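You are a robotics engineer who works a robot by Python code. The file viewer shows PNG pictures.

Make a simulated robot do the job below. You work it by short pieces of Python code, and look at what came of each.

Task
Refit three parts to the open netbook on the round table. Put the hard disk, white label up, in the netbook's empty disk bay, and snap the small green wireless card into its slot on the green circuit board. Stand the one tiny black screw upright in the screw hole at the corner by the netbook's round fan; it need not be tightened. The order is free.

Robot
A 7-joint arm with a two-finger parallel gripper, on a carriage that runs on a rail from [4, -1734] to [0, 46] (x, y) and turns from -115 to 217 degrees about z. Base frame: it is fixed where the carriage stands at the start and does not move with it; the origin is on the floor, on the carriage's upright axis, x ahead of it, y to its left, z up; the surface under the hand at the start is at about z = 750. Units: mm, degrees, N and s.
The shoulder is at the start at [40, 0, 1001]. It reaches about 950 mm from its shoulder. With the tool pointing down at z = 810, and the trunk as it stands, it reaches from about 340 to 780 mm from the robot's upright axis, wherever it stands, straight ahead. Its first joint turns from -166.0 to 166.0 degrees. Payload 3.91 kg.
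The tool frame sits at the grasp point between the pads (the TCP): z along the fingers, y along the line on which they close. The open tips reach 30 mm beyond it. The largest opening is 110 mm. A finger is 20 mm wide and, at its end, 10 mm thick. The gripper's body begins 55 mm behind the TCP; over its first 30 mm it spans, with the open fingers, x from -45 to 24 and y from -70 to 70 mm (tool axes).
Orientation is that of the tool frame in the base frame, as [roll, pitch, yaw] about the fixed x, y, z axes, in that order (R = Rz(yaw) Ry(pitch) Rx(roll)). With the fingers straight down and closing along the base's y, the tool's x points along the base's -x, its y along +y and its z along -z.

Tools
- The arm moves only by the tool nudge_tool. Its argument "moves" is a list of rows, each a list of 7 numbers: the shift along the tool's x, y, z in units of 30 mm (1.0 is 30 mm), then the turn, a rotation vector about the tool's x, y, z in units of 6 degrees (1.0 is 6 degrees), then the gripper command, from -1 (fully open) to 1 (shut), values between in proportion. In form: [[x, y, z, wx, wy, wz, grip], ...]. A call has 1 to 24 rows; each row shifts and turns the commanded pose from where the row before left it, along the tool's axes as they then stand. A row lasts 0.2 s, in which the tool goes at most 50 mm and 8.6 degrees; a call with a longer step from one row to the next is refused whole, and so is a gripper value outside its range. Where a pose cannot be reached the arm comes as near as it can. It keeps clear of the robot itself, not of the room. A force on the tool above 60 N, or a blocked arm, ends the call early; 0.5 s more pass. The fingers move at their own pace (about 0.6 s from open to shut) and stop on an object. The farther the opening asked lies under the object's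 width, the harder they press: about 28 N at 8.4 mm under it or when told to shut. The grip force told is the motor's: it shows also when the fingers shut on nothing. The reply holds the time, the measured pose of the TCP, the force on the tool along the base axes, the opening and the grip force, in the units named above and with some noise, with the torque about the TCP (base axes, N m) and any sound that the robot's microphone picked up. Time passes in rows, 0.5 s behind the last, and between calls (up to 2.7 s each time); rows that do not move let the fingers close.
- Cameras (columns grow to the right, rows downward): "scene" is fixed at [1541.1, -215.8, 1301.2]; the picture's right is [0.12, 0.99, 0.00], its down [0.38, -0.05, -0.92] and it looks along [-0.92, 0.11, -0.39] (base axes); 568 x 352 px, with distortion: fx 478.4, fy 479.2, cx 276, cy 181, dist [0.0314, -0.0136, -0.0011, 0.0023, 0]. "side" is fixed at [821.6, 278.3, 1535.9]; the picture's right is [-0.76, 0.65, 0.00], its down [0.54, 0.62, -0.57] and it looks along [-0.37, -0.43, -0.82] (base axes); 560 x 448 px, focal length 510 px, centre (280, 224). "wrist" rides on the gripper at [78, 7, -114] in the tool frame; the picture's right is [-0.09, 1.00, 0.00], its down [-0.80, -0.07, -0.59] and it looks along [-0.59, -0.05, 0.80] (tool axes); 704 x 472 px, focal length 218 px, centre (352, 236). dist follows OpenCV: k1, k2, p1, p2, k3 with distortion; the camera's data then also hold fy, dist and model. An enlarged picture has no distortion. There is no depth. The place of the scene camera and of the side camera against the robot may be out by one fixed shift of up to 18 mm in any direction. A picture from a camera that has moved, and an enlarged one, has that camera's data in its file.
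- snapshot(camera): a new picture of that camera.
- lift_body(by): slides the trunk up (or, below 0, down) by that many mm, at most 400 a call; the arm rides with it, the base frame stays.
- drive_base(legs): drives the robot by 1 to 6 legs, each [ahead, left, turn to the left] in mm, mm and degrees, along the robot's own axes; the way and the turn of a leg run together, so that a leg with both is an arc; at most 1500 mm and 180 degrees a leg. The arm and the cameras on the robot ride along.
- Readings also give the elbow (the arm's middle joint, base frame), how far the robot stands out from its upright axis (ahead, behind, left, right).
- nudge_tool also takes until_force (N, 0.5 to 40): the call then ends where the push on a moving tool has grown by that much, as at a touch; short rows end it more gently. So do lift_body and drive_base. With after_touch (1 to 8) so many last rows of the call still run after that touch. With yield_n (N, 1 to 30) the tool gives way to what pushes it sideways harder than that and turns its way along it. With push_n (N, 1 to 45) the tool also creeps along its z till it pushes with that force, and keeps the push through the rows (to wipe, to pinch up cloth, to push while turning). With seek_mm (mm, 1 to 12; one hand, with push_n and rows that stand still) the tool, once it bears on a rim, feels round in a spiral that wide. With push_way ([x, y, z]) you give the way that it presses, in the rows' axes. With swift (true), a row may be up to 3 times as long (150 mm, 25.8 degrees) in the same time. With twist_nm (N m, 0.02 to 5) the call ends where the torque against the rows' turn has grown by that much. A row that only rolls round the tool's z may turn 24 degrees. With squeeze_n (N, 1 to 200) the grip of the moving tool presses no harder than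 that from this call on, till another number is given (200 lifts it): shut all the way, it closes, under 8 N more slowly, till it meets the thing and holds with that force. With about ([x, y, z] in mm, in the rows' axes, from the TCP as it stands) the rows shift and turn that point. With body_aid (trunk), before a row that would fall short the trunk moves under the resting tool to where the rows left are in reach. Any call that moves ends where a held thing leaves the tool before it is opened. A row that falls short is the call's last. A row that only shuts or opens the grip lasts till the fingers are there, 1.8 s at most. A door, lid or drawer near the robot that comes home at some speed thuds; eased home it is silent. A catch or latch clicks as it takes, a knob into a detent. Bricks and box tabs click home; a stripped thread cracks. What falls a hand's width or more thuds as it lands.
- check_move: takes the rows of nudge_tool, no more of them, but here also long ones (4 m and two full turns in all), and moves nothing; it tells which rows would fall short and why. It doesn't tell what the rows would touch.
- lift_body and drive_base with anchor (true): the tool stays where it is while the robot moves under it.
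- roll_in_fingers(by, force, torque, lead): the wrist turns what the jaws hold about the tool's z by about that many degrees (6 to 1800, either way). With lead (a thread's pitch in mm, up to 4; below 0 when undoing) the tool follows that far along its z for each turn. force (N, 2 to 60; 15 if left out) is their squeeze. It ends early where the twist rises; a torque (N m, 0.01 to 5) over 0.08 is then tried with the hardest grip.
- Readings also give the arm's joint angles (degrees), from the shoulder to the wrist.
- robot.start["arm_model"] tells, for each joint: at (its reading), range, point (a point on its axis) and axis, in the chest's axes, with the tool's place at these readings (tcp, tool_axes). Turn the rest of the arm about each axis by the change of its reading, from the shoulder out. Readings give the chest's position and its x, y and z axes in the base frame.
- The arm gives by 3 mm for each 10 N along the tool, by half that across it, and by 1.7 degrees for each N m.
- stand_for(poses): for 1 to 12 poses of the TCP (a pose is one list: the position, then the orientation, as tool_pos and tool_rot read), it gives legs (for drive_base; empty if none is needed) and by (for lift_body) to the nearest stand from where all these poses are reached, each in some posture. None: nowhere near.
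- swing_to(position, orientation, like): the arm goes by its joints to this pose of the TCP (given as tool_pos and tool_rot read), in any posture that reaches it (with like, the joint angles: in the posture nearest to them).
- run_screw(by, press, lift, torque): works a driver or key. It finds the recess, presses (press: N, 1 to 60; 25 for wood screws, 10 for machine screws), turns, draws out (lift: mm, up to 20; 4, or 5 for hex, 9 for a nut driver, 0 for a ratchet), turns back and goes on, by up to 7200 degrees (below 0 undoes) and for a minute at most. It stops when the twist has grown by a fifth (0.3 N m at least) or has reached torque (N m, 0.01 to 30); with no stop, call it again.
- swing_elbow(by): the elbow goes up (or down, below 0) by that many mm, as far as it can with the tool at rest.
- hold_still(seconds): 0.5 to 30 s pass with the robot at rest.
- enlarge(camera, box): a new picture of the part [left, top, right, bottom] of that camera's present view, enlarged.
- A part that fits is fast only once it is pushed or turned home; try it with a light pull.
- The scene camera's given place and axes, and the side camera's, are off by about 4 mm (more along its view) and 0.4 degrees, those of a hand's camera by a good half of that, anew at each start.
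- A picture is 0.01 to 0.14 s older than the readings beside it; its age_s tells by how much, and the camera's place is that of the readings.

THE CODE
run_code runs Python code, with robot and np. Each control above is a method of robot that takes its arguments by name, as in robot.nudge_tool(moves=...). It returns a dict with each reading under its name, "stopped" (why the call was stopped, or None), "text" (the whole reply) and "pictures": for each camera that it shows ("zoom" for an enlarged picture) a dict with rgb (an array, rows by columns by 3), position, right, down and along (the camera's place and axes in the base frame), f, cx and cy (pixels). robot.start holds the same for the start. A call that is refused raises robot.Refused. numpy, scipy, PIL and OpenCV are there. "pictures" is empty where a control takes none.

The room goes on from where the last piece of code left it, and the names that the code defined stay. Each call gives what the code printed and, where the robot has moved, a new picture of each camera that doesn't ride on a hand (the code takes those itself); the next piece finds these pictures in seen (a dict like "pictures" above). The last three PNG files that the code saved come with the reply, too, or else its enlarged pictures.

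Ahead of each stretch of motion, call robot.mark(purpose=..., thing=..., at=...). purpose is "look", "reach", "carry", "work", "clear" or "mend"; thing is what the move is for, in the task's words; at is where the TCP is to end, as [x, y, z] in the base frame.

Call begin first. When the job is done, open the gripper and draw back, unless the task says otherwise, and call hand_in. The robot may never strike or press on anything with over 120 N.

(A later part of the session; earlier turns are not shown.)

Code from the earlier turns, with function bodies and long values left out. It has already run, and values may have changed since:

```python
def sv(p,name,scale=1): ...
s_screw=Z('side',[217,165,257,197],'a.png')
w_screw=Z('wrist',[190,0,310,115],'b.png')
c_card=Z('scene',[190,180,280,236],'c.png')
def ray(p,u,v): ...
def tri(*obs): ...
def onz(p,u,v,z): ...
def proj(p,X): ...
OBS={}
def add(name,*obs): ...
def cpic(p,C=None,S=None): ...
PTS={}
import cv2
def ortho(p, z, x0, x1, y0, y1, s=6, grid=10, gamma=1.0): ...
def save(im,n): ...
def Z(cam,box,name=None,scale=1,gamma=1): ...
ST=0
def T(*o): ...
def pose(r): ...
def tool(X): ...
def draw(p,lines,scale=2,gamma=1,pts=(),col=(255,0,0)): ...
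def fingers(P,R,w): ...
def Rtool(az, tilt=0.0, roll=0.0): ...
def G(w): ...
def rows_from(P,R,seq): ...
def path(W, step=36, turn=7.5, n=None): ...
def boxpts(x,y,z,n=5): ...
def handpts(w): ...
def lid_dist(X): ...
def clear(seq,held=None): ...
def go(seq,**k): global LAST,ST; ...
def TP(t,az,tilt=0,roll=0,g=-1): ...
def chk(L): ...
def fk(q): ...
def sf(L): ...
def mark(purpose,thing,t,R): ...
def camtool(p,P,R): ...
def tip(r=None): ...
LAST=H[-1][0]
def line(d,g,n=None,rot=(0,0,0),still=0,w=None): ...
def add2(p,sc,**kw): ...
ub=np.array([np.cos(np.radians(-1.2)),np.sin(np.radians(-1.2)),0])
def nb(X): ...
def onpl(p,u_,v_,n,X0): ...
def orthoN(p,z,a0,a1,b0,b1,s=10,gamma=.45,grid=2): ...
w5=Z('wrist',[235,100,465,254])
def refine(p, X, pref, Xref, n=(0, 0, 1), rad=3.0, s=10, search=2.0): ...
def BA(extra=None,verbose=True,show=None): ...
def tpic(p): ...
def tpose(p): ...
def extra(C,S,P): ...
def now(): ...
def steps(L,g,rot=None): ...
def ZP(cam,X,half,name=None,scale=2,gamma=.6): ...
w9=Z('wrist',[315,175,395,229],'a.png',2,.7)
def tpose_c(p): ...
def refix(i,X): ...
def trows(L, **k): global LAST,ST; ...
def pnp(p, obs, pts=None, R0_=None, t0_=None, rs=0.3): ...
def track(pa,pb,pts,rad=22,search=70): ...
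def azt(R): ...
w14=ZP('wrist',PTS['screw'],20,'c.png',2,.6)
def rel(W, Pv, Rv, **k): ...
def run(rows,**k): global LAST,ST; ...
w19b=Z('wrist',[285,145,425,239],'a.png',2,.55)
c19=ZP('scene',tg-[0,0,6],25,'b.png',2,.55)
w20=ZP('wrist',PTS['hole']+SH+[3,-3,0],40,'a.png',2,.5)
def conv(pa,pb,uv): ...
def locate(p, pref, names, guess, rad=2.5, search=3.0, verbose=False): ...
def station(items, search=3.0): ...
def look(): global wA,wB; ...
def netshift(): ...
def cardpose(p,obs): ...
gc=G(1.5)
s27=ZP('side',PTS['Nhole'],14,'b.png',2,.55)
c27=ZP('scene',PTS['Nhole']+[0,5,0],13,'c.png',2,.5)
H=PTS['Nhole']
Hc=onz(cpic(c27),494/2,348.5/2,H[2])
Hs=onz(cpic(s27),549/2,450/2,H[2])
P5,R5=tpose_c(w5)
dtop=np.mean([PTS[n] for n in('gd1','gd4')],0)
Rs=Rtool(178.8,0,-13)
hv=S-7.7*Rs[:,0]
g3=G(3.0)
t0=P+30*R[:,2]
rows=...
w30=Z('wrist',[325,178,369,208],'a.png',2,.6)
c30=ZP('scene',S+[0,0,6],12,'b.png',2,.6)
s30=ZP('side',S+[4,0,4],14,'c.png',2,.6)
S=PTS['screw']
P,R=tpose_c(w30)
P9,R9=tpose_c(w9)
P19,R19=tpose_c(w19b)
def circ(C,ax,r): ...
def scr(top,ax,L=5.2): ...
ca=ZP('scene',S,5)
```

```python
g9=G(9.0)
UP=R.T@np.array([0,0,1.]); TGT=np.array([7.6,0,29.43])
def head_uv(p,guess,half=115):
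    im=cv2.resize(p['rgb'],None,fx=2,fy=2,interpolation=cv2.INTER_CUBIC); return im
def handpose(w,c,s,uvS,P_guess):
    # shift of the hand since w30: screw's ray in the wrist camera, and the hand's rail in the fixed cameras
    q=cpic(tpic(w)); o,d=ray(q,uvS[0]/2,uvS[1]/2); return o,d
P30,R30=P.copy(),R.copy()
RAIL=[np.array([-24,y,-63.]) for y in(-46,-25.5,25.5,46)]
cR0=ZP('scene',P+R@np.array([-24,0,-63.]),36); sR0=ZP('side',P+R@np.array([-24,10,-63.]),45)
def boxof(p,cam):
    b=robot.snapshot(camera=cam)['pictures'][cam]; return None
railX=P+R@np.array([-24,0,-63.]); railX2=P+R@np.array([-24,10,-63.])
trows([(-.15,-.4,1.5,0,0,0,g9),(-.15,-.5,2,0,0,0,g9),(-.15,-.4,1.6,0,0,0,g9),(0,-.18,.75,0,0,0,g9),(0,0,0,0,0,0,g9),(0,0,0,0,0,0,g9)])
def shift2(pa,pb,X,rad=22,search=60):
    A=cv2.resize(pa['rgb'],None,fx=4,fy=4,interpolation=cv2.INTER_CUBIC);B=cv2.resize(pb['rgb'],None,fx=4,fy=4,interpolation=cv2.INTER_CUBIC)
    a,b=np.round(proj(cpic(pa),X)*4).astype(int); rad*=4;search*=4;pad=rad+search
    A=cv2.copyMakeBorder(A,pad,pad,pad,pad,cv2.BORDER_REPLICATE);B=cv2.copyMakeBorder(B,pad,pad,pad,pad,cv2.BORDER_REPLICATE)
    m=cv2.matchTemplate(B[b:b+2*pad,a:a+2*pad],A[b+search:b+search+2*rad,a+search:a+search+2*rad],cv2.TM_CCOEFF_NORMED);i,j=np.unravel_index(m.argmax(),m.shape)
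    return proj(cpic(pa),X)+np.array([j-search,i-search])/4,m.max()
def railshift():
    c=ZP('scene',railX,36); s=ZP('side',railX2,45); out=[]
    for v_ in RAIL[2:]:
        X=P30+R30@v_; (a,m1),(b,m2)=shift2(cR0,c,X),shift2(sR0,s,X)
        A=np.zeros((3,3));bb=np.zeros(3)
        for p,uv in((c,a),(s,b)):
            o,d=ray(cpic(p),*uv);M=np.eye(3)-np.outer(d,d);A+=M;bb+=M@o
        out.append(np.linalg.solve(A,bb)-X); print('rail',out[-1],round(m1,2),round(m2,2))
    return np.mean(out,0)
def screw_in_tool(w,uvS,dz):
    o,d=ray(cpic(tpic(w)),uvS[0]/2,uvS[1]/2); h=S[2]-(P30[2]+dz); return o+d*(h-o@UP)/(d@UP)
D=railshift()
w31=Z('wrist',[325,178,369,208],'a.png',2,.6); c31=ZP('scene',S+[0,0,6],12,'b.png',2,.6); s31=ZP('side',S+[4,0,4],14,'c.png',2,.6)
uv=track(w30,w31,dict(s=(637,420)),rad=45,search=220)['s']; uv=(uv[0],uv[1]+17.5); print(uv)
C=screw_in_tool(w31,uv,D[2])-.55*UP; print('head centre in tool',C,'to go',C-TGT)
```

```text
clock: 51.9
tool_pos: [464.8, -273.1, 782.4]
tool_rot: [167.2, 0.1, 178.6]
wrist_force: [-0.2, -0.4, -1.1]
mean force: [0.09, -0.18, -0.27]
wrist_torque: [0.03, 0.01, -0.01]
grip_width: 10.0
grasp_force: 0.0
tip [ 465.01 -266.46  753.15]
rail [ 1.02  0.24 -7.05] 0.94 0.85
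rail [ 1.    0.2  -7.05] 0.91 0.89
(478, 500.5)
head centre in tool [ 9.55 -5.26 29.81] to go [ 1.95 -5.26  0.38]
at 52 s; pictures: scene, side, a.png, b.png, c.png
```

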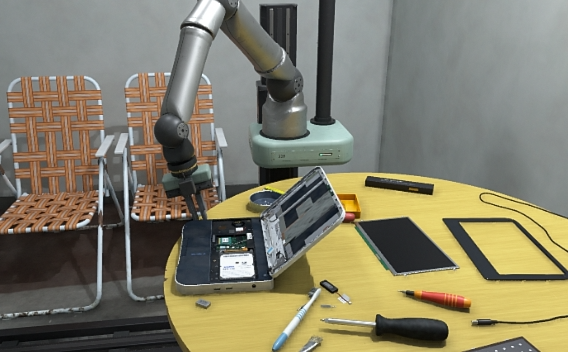

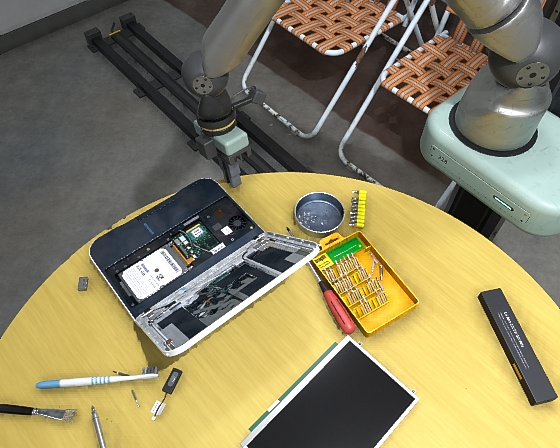

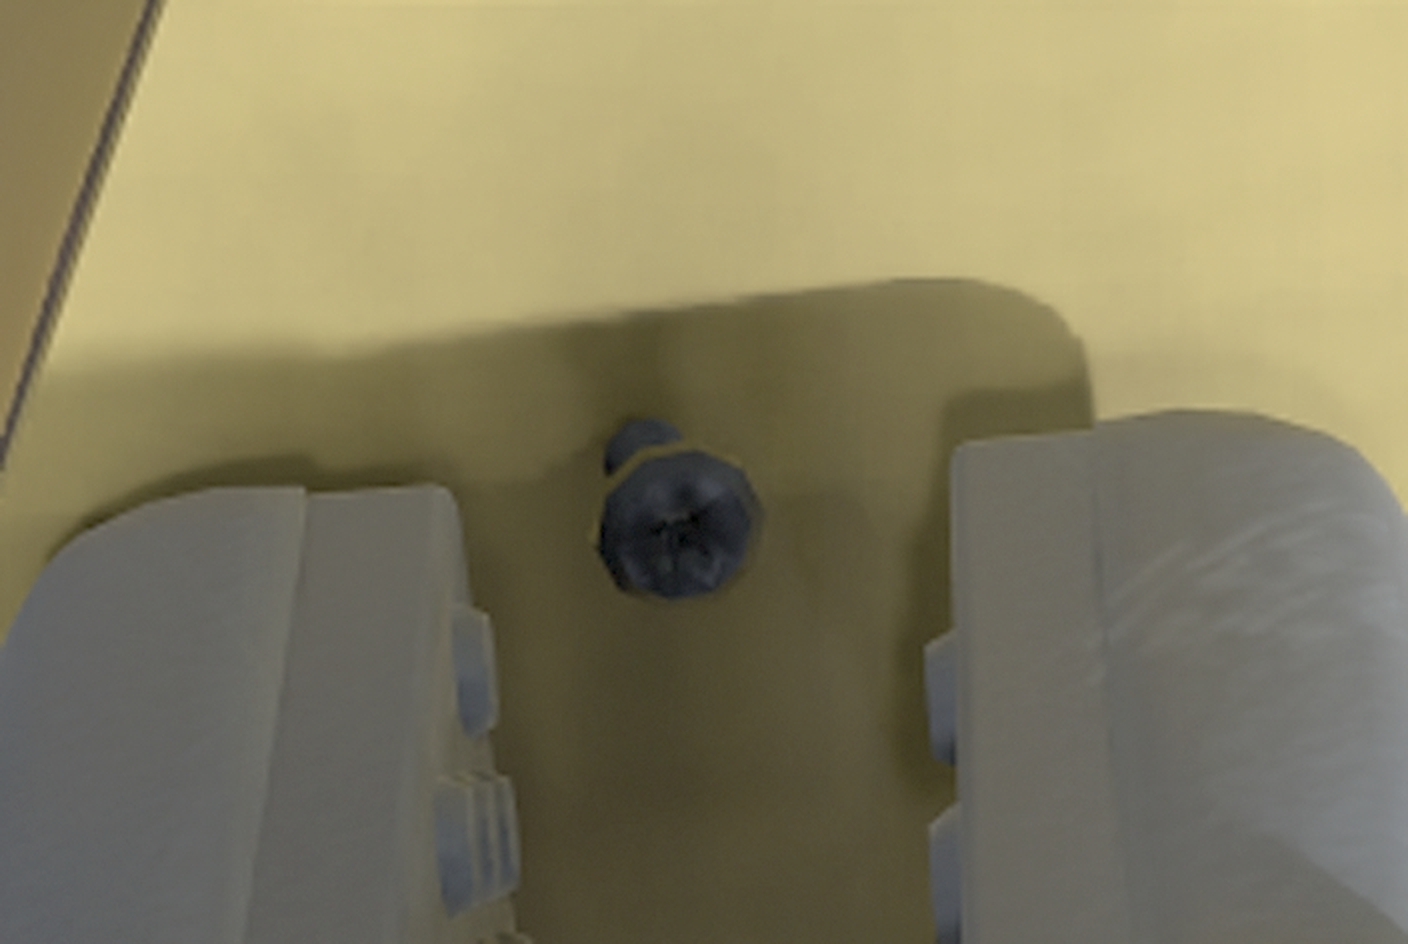

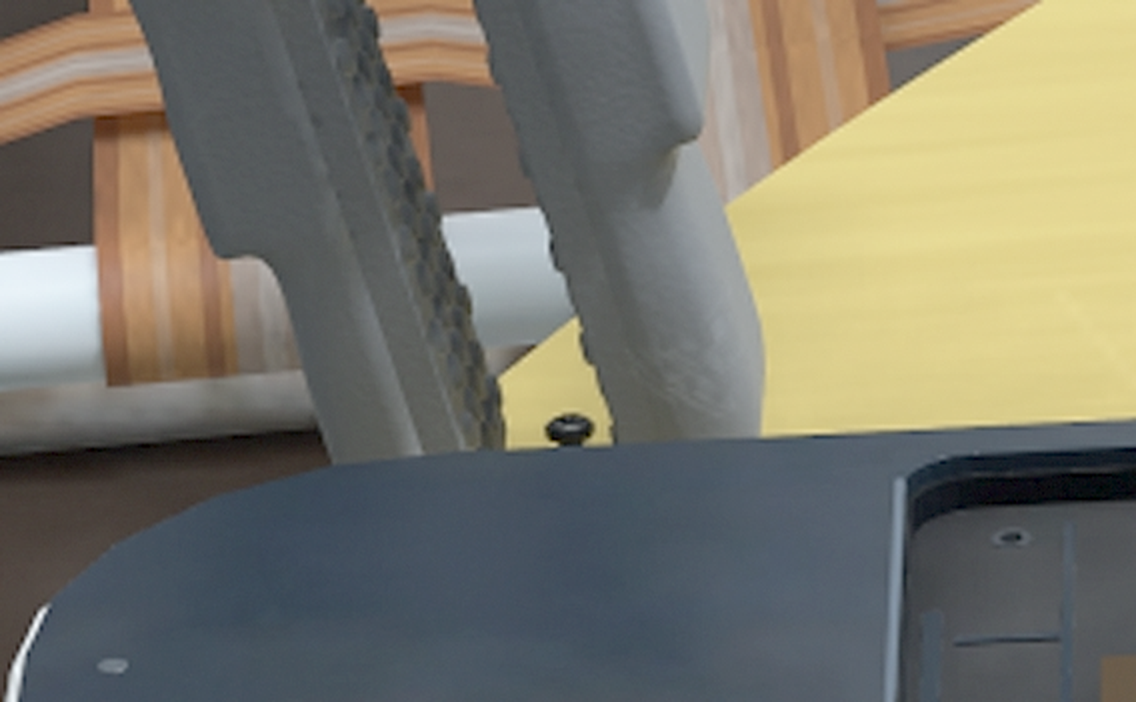

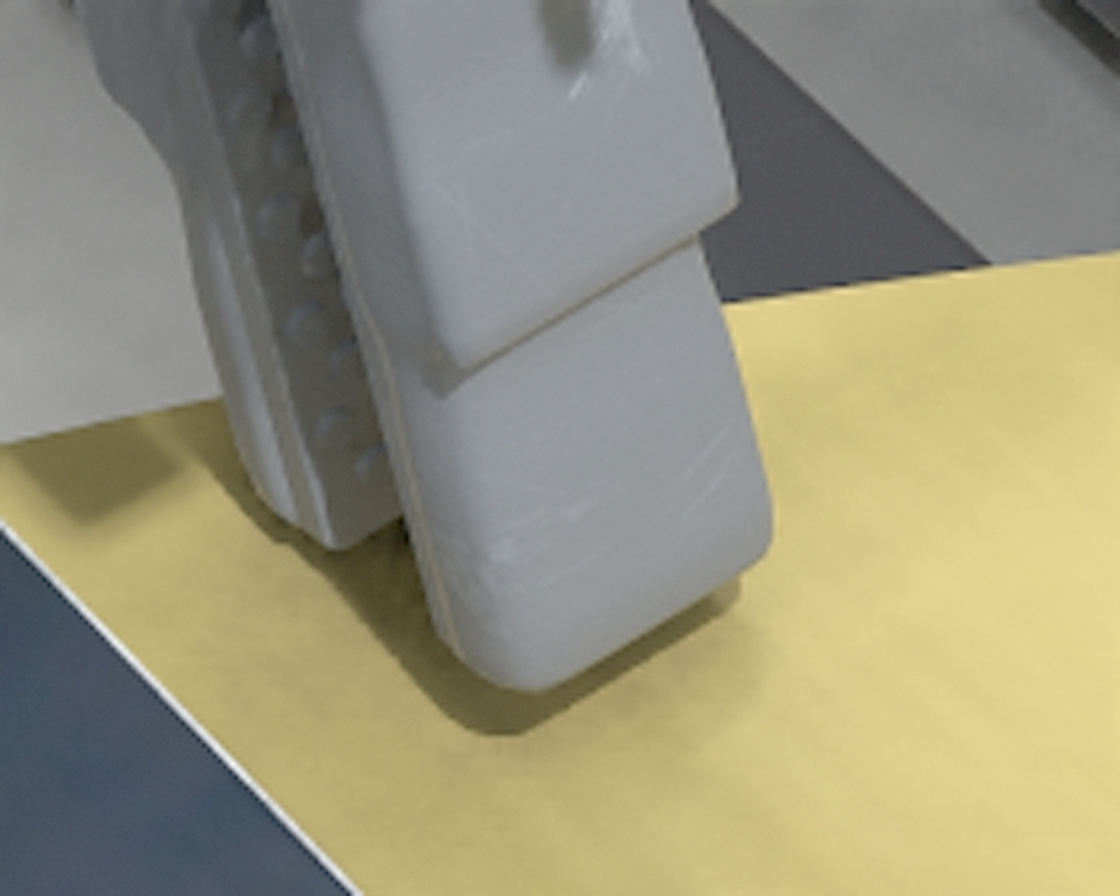

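```python
C=screw_in_tool(w31,(682,528),D[2])-.55*UP; print('head centre in tool',C,'to go',C-TGT)
print('by rail alone',R30.T@(S-.55*np.array([0,0,1])-P30-D))
print('target px',2*proj(cpic(tpic(w31)),TGT+.55*UP), 'pad mid px',2*proj(cpic(tpic(w31)),[9.5,0,30]),'seen',(304+1095)/2,(492+430)/2)
```

```text
head centre in tool [ 7.96 -0.74 30.85] to go [ 0.36 -0.74  1.42]
by rail alone [ 8.12 -0.73 30.85]
target px [714.26 566.58] pad mid px [701.38 470.44] seen 699.5 461.0
at 52 s; pictures: none, as the robot has not moved
```

```python
def headcentre(w,guess,r=120):
    im=cv2.resize(w['rgb'],None,fx=2,fy=2,interpolation=cv2.INTER_CUBIC).astype(float); a,b=int(guess[0]),int(guess[1])
    return im,a,b
def blue(w):
    im=w['rgb'].astype(np.float32)+4; f=np.clip((im[...,2]/im[...,0]-.35)*300,0,255).astype(np.uint8); q=dict(w); q['rgb']=np.dstack([f]*3); return q
trows([(.2,-.37,.7,0,0,0,g9),(.2,-.37,.65,0,0,0,g9),(0,0,0,0,0,0,g9),(0,0,0,0,0,0,g9)])
D=railshift()
w32=Z('wrist',[325,178,369,208],'a.png',2,.6)
uv=track(blue(w31),blue(w32),dict(s=(678,515)),rad=100,search=70)['s']; uv=(uv[0]+4,uv[1]+13); print(uv)
C=screw_in_tool(w32,uv,D[2])-.55*UP; print('head centre in tool',C,'to go',C-TGT,'by rail alone',R30.T@(S-.55*np.array([0,0,1])-P30-D))
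```

```text
clock: 52.8
tool_pos: [463.4, -273.0, 782.6]
tool_rot: [167.2, 0.1, 178.6]
wrist_force: [-0.7, -0.4, 1.9]
mean force: [-1.05, -0.01, 1.36]
wrist_torque: [-0.06, 0.05, -0.02]
grip_width: 9.9
grasp_force: 0.0
tip [ 463.61 -266.36  753.35]
rail [ 0.81  0.09 -8.45] 0.96 0.82
rail [ 0.78  0.06 -8.45] 0.97 0.87
(700, 562)
head centre in tool [ 7.71 -0.32 29.51] to go [ 0.11 -0.32  0.08] by rail alone [ 7.9  -0.27 29.52]
at 53 s; pictures: scene, side, a.png
```

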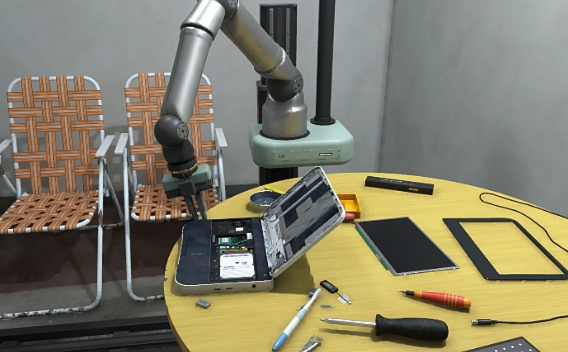

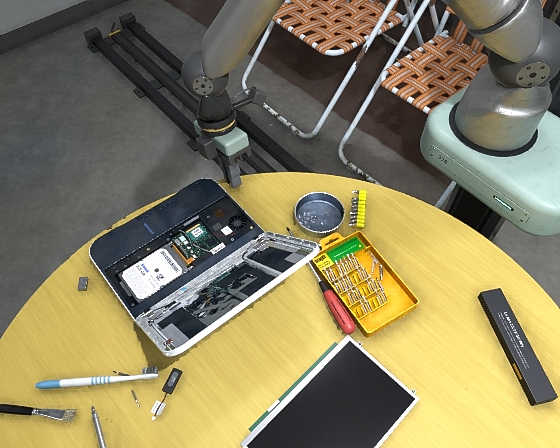

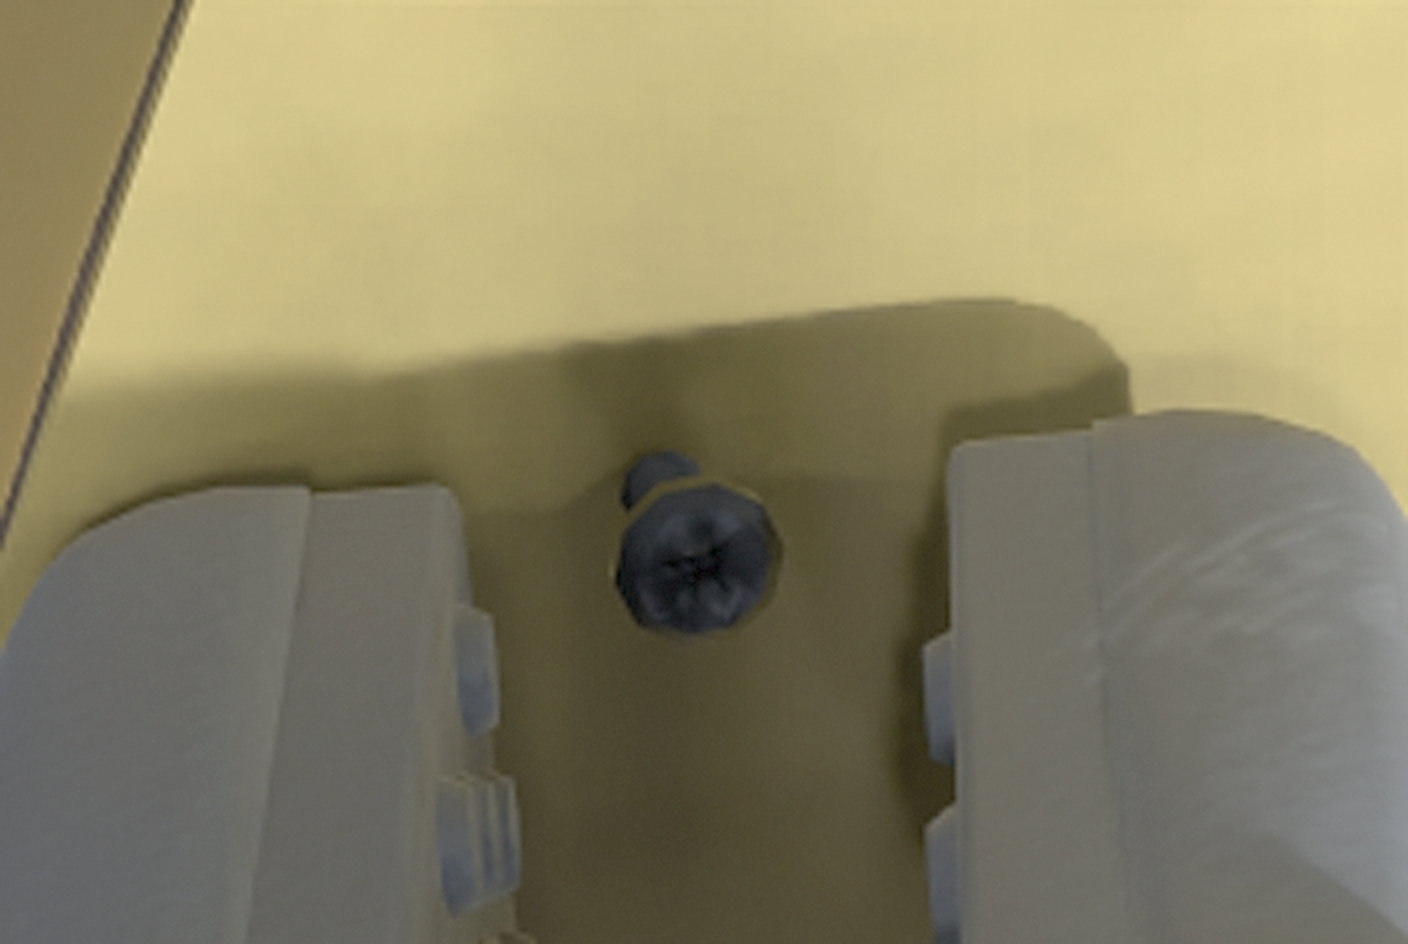

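```python
def where(name='a.png'):
    global D,wS
    D=railshift(); wS=Z('wrist',[325,178,369,208],name,2,.6)
    uv=track(blue(w31),blue(wS),dict(s=(678,515)),rad=100,search=90)['s']; uv=(uv[0]+4,uv[1]+13); print(uv)
    C=screw_in_tool(wS,uv,D[2])-.55*UP; print('head centre in tool',C,'to go',C-TGT); return C
d=.5*UP
trows([(d[0],d[1]-.1,d[2],0,0,0,g9),(0,0,0,0,0,0,g9),(0,0,0,0,0,0,g9)])
C=where()
```

```text
clock: 53.5
tool_pos: [463.5, -273.0, 782.6]
tool_rot: [167.2, 0.0, 178.6]
wrist_force: [-0.4, 0.8, 2.4]
mean force: [-1.0, 0.15, 2.08]
wrist_torque: [0.03, 0.04, -0.03]
grip_width: 9.9
grasp_force: 0.0
tip [ 463.66 -266.36  753.35]
rail [ 0.93  0.15 -8.46] 0.95 0.82
rail [ 0.9   0.12 -8.46] 0.97 0.87
(700, 562)
head centre in tool [ 7.71 -0.32 29.5 ] to go [ 0.11 -0.32  0.07]
at 54 s; pictures: scene, side, a.png
```

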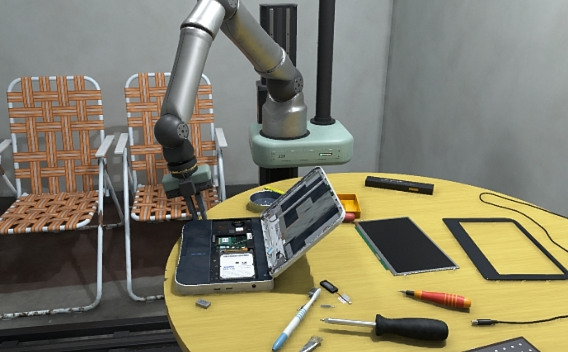

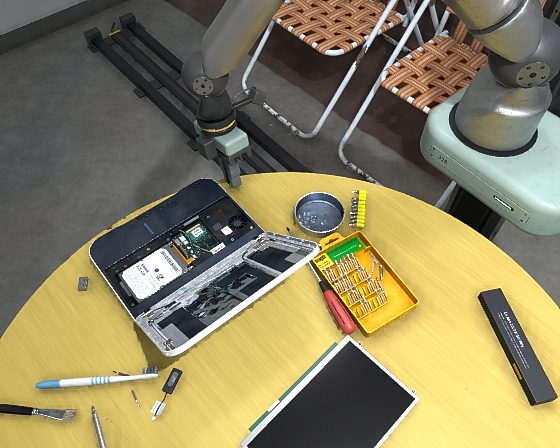

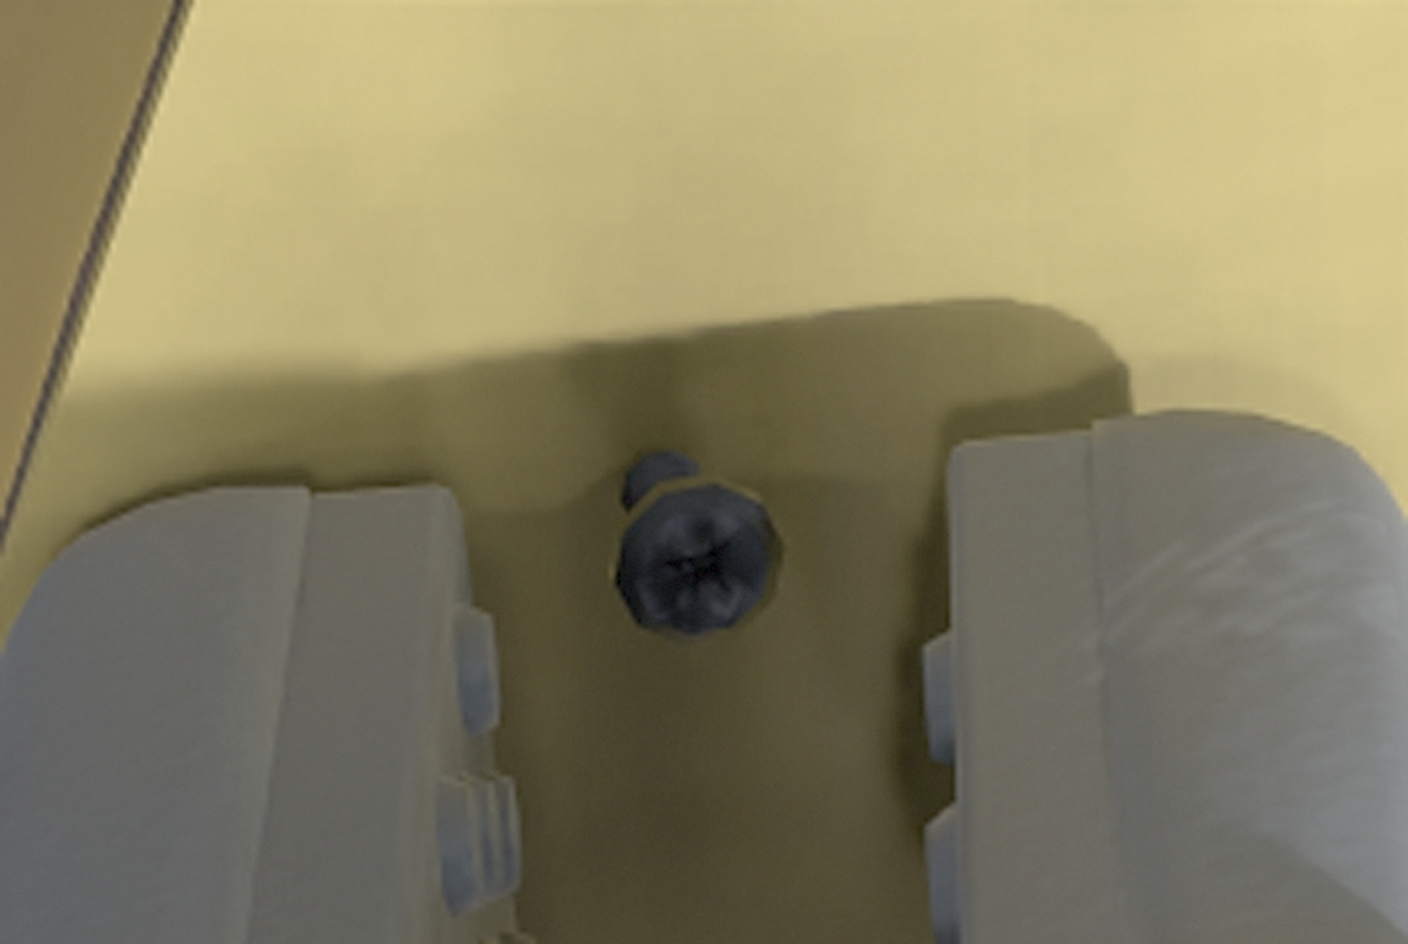

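```python
d=.5*UP
trows([(d[0]+.15,d[1]-.05,d[2],0,0,0,g9),(0,0,0,0,0,0,g9),(0,0,0,0,0,0,g9),(0,0,0,0,0,0,g9)])
C=where()
```

```text
clock: 54.4
tool_pos: [463.5, -273.0, 782.6]
tool_rot: [167.1, 0.1, 178.6]
wrist_force: [-0.8, 0.6, -0.4]
mean force: [0.15, 0.12, 0.27]
wrist_torque: [-0.02, 0.02, 0.0]
grip_width: 10.0
grasp_force: 0.1
tip [ 463.71 -266.31  753.36]
rail [ 0.72  0.06 -8.45] 0.96 0.83
rail [ 0.76  0.06 -8.37] 0.97 0.87
(700, 560)
head centre in tool [ 7.74 -0.32 29.55] to go [ 0.14 -0.32  0.12]
at 54 s; pictures: scene, side, a.png
```

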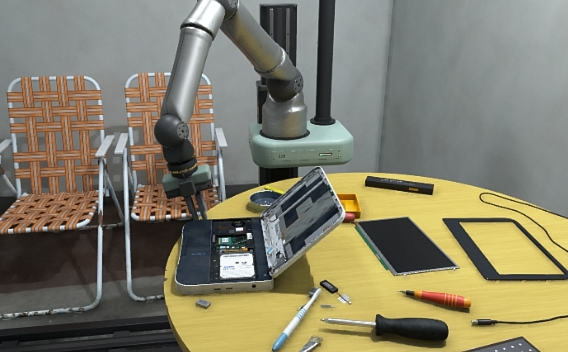

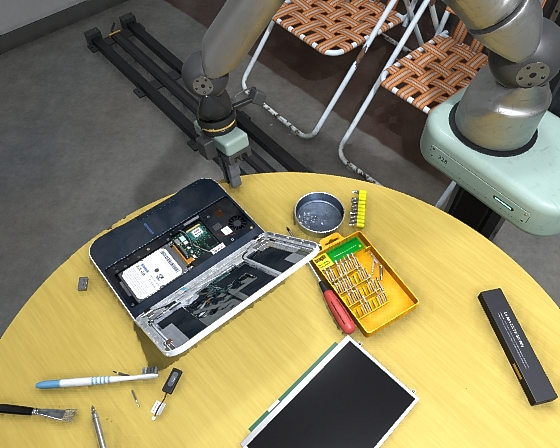

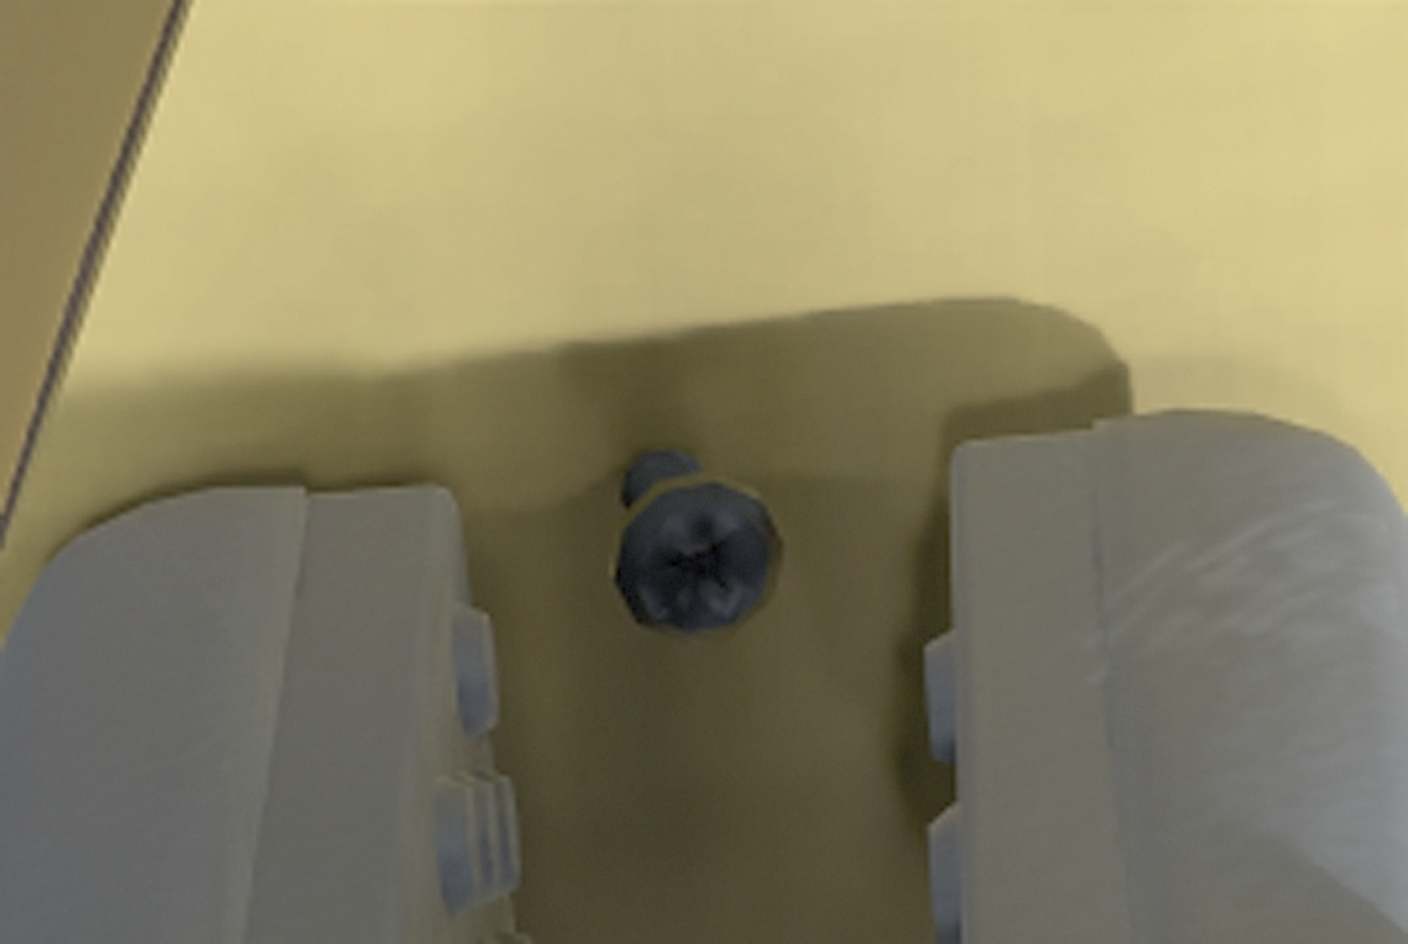

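```python
trows([(0,-.31,-.26,0,0,0,g9),(0,0,0,0,0,0,g9),(0,0,0,0,0,0,g9),(0,0,0,0,0,0,g9)])
C=where()
```

```text
clock: 55.3
tool_pos: [465.9, -273.2, 784.2]
tool_rot: [167.1, 0.1, 178.6]
wrist_force: [0.4, -0.6, -1.3]
mean force: [-0.1, 0.33, 0.01]
wrist_torque: [0.0, -0.03, 0.01]
grip_width: 10.0
grasp_force: 0.2
tip [ 466.11 -266.51  754.96]
rail [ 0.72  0.12 -7.38] 0.95 0.83
rail [ 0.74  0.05 -7.33] 0.94 0.89
(690, 542)
head centre in tool [ 7.72 -0.57 30.58] to go [ 0.12 -0.57  1.15]
at 55 s; pictures: scene, side, a.png
```

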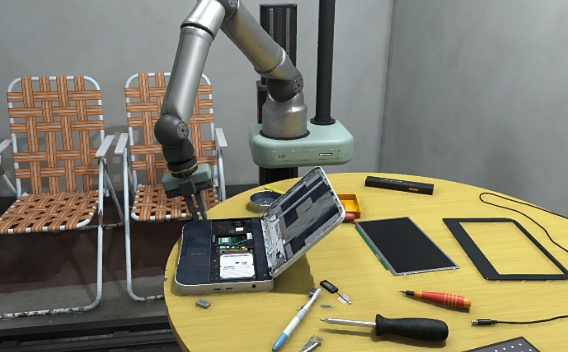

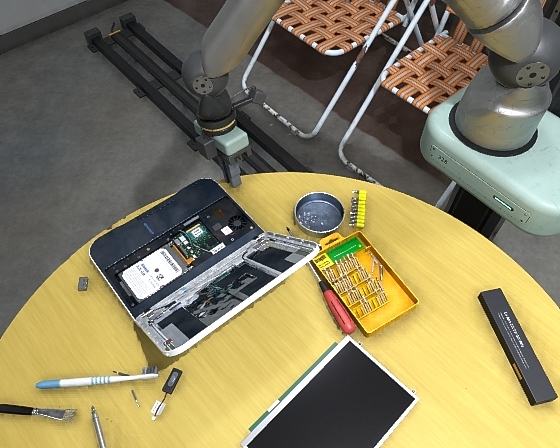

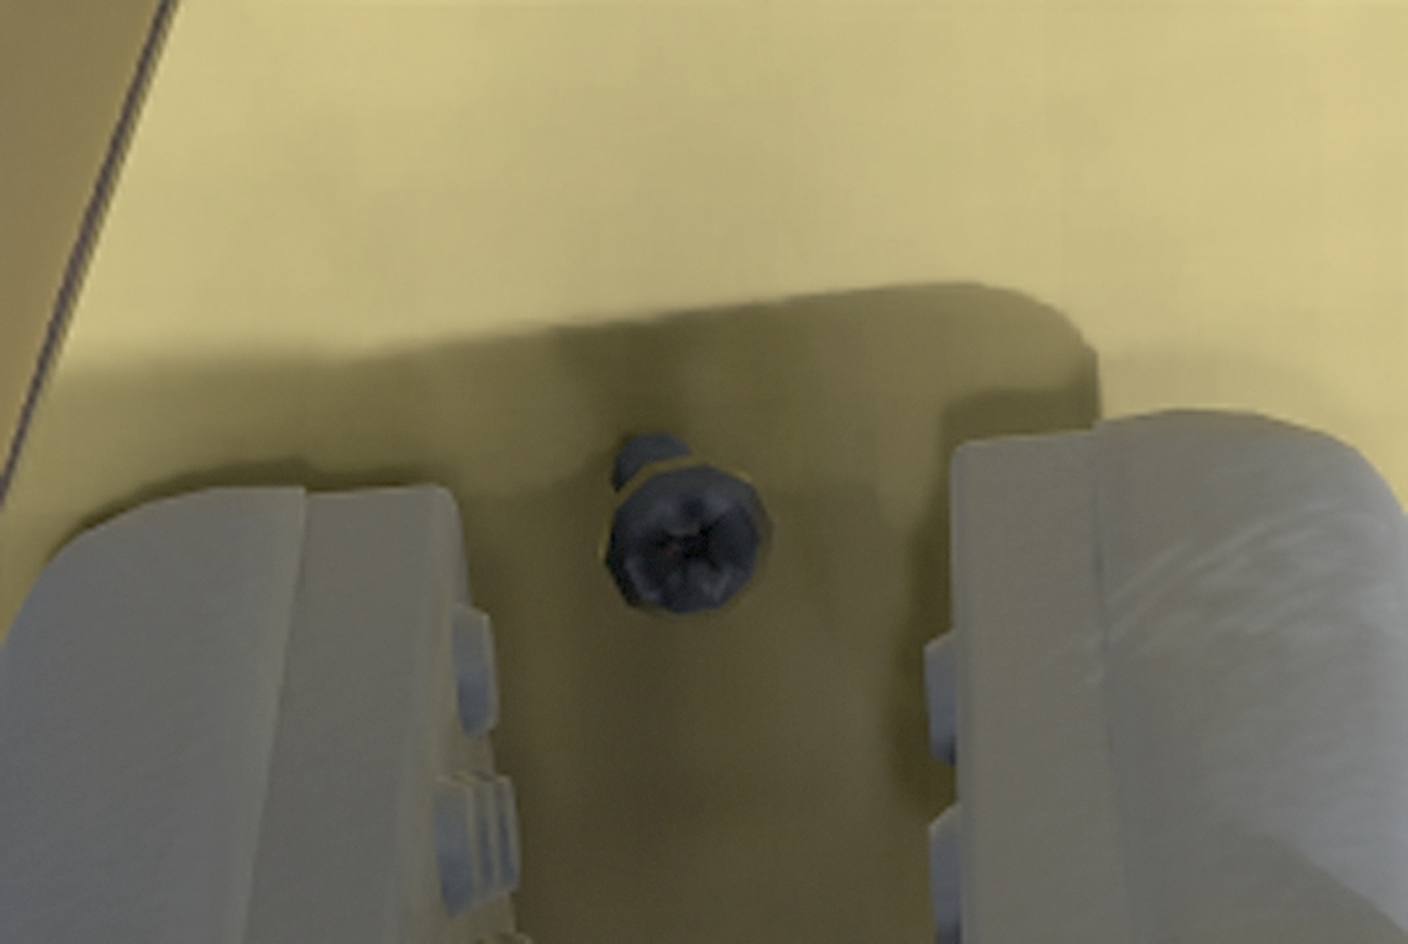

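```python
print(LAST['joint angles'])
trows([(0,-.35,.45,0,0,0,g9),(0,-.35,.45,0,0,0,g9),(0,0,0,0,0,0,g9),(0,0,0,0,0,0,g9),(0,0,0,0,0,0,g9)])
print(LAST['joint angles'])
C=where()
```

```text
[45.0, 43.6, 10.6, 100.8, 4.7, 43.5, -39.2]
clock: 56.4
tool_pos: [464.6, -274.5, 783.1]
tool_rot: [167.2, 0.0, 178.6]
wrist_force: [-1.7, -0.9, 1.1]
mean force: [-1.36, -0.67, 1.33]
wrist_torque: [-0.01, 0.03, -0.01]
grip_width: 10.1
grasp_force: 0.6
tip [ 464.76 -267.86  753.85]
[45.0, 43.7, 10.5, 100.8, 4.6, 43.4, -39.2]
rail [-0.02 -0.56 -8.47] 0.95 0.81
rail [ 0.01 -0.6  -8.5 ] 0.96 0.9
(737, 589)
head centre in tool [ 6.88  0.45 29.65] to go [-0.72  0.45  0.22]
at 56 s; pictures: scene, side, a.png
```

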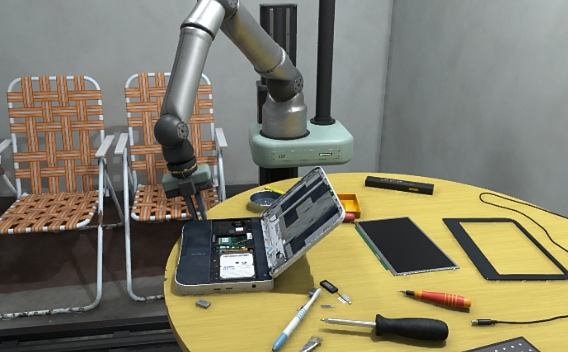

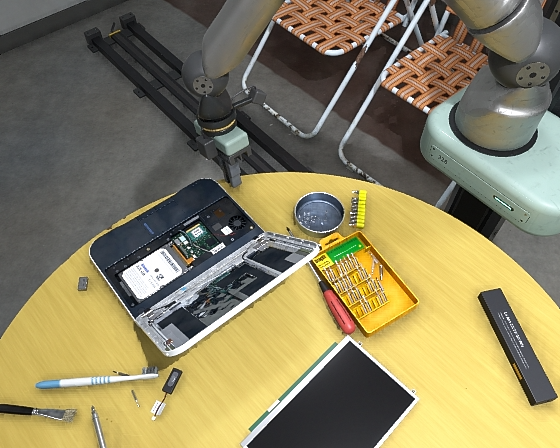

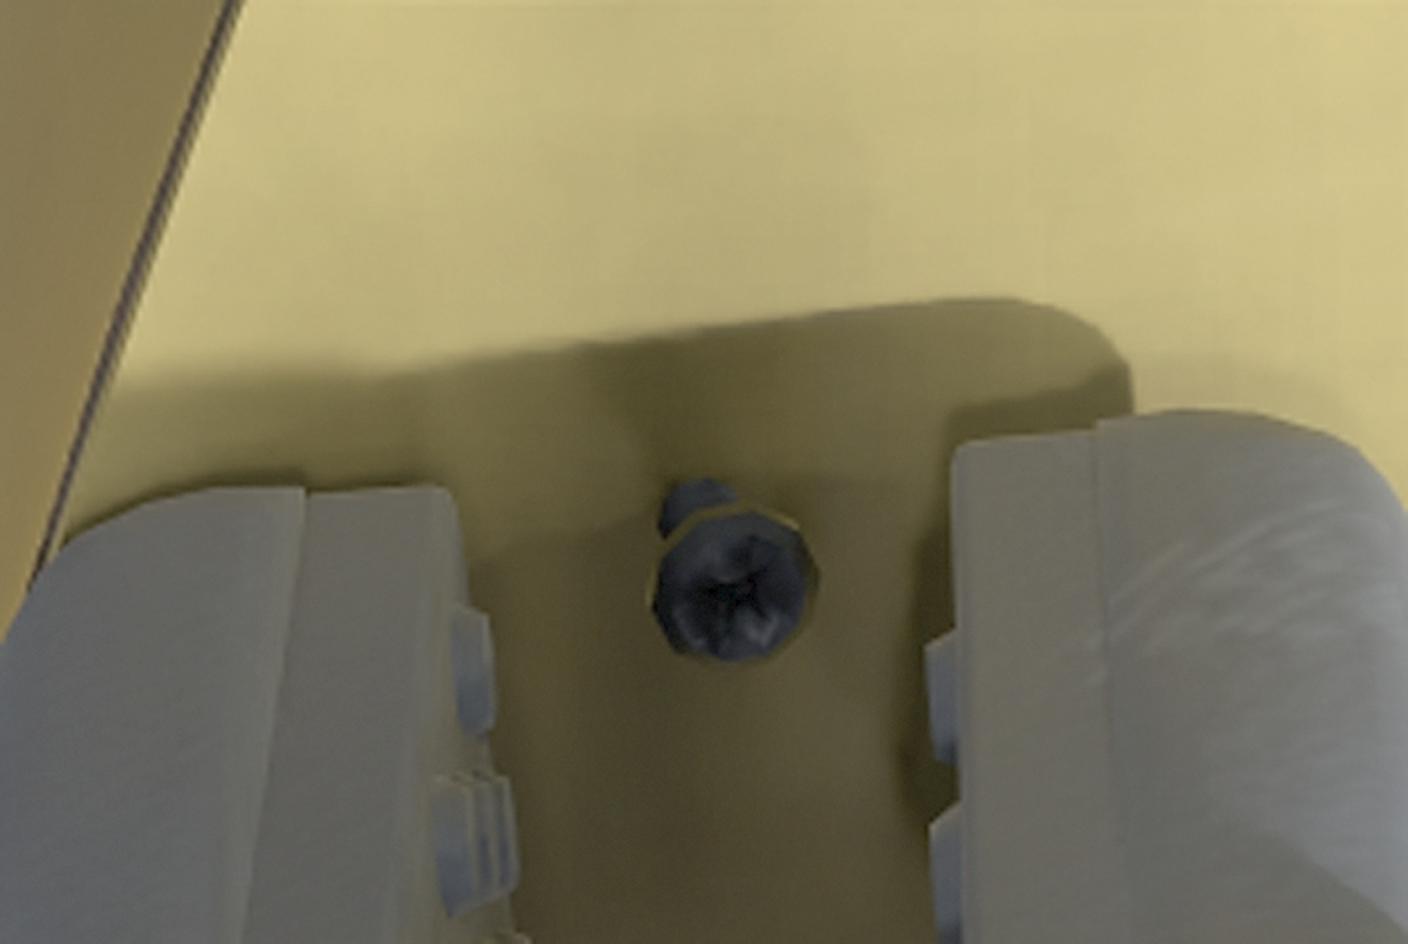

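```python
def lift(by,**k):
    global LAST,ST
    LAST=robot.lift_body(by=float(by),**k); ST+=1
    print('\n'.join(l for l in LAST['text'].split('\n') if not l.startswith(('elbow','joints','robot x','stands','chest axes'))))
try:
    lift(0.55)
except robot.Refused as e: print('refused',e)
C=where()
```

```text
clock: 56.9
tool_pos: [464.7, -274.5, 783.1]
tool_rot: [167.2, 0.1, 178.6]
wrist_force: [-2.3, -1.1, 0.7]
wrist_torque: [-0.02, 0.06, 0.04]
grip_width: 10.1
grasp_force: 0.1
joint angles: [45.0, 43.7, 10.5, 100.8, 4.6, 43.4, -39.2]
trunk travel left (down, up): [-446.0, 144.0]
chest position: [0.9, -0.5, 1001.3]
rail [ 0.02 -0.51 -8.52] 0.95 0.81
rail [ 0.04 -0.55 -8.47] 0.96 0.88
(734, 587)
head centre in tool [ 6.95  0.39 29.62] to go [-0.65  0.39  0.19]
at 57 s; pictures: scene, side, a.png
```

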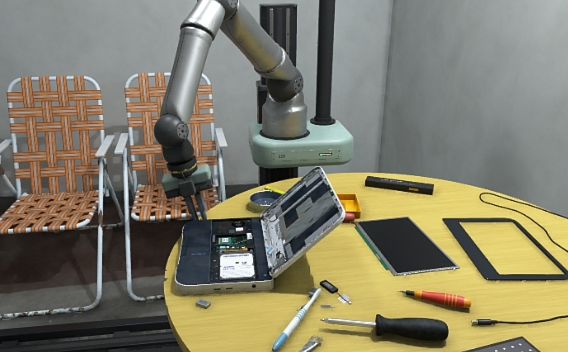

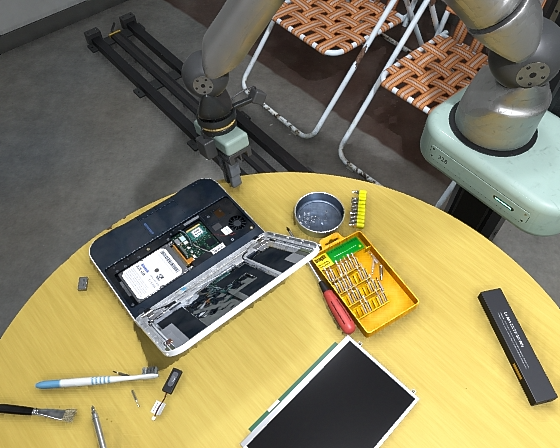

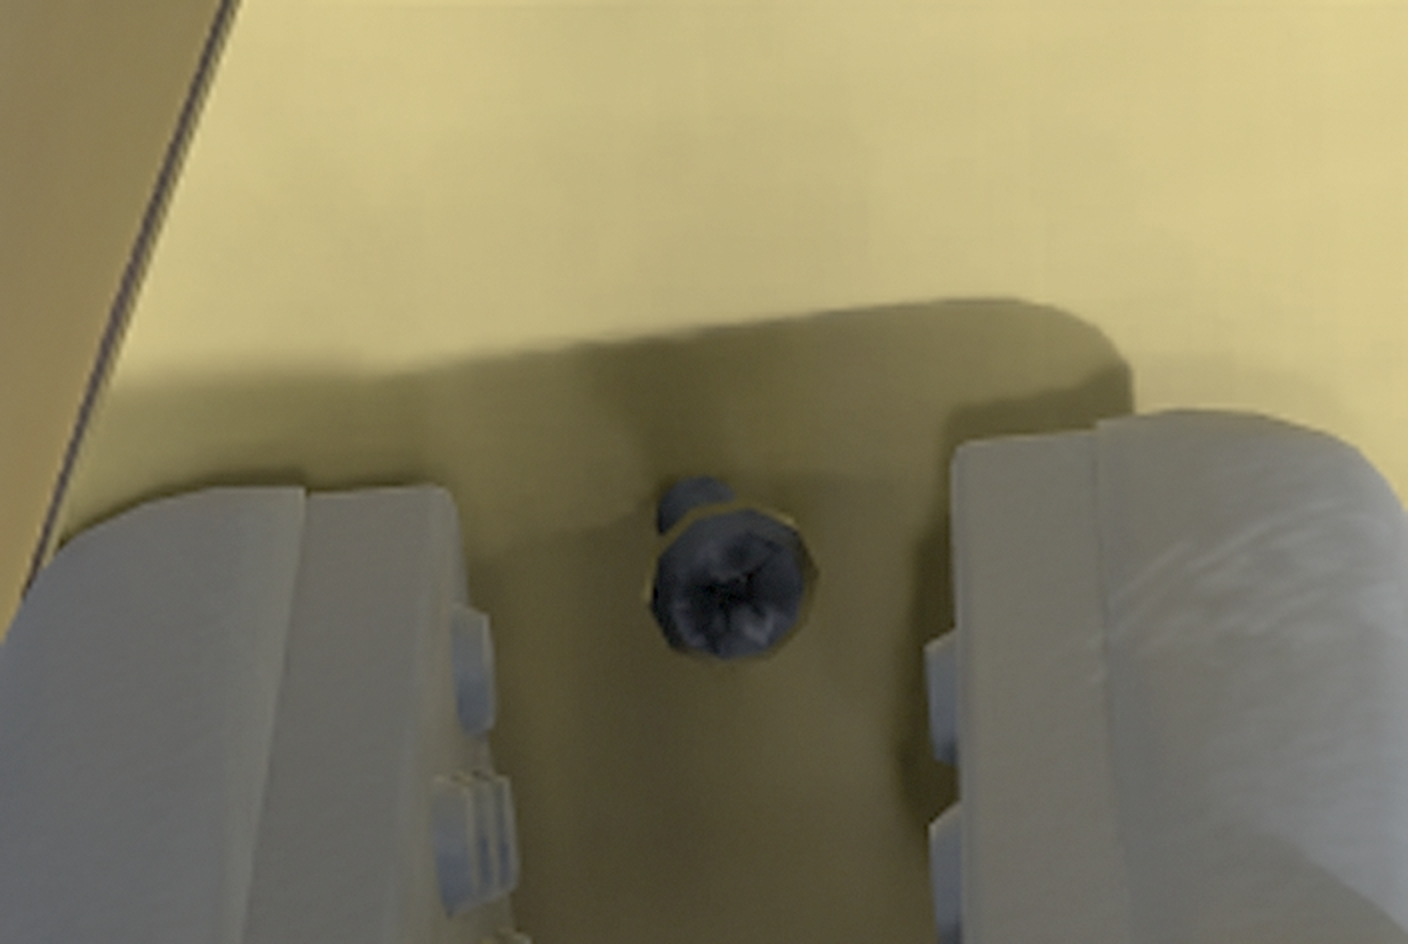

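```python
trows([(0,.3,-.42,0,0,0,g9),(0,0,0,0,0,0,g9),(0,0,0,0,0,0,g9),(0,0,0,0,0,0,g9)])
print(LAST['joint angles'],LAST['chest position'])
C=where()
```

```text
clock: 57.8
tool_pos: [464.7, -274.5, 783.1]
tool_rot: [167.2, 0.1, 178.6]
wrist_force: [-1.5, -0.9, 1.6]
mean force: [-1.0, -0.81, 1.38]
wrist_torque: [-0.05, 0.03, -0.04]
grip_width: 10.1
grasp_force: 0.2
tip [ 464.91 -267.86  753.85]
[45.0, 43.7, 10.5, 100.8, 4.6, 43.4, -39.2] [0.9, -0.5, 1001.3]
rail [ 0.02 -0.51 -8.52] 0.95 0.81
rail [ 0.04 -0.55 -8.47] 0.96 0.88
(734, 587)
head centre in tool [ 6.95  0.39 29.62] to go [-0.65  0.39  0.19]
at 58 s; pictures: scene, side, a.png
```

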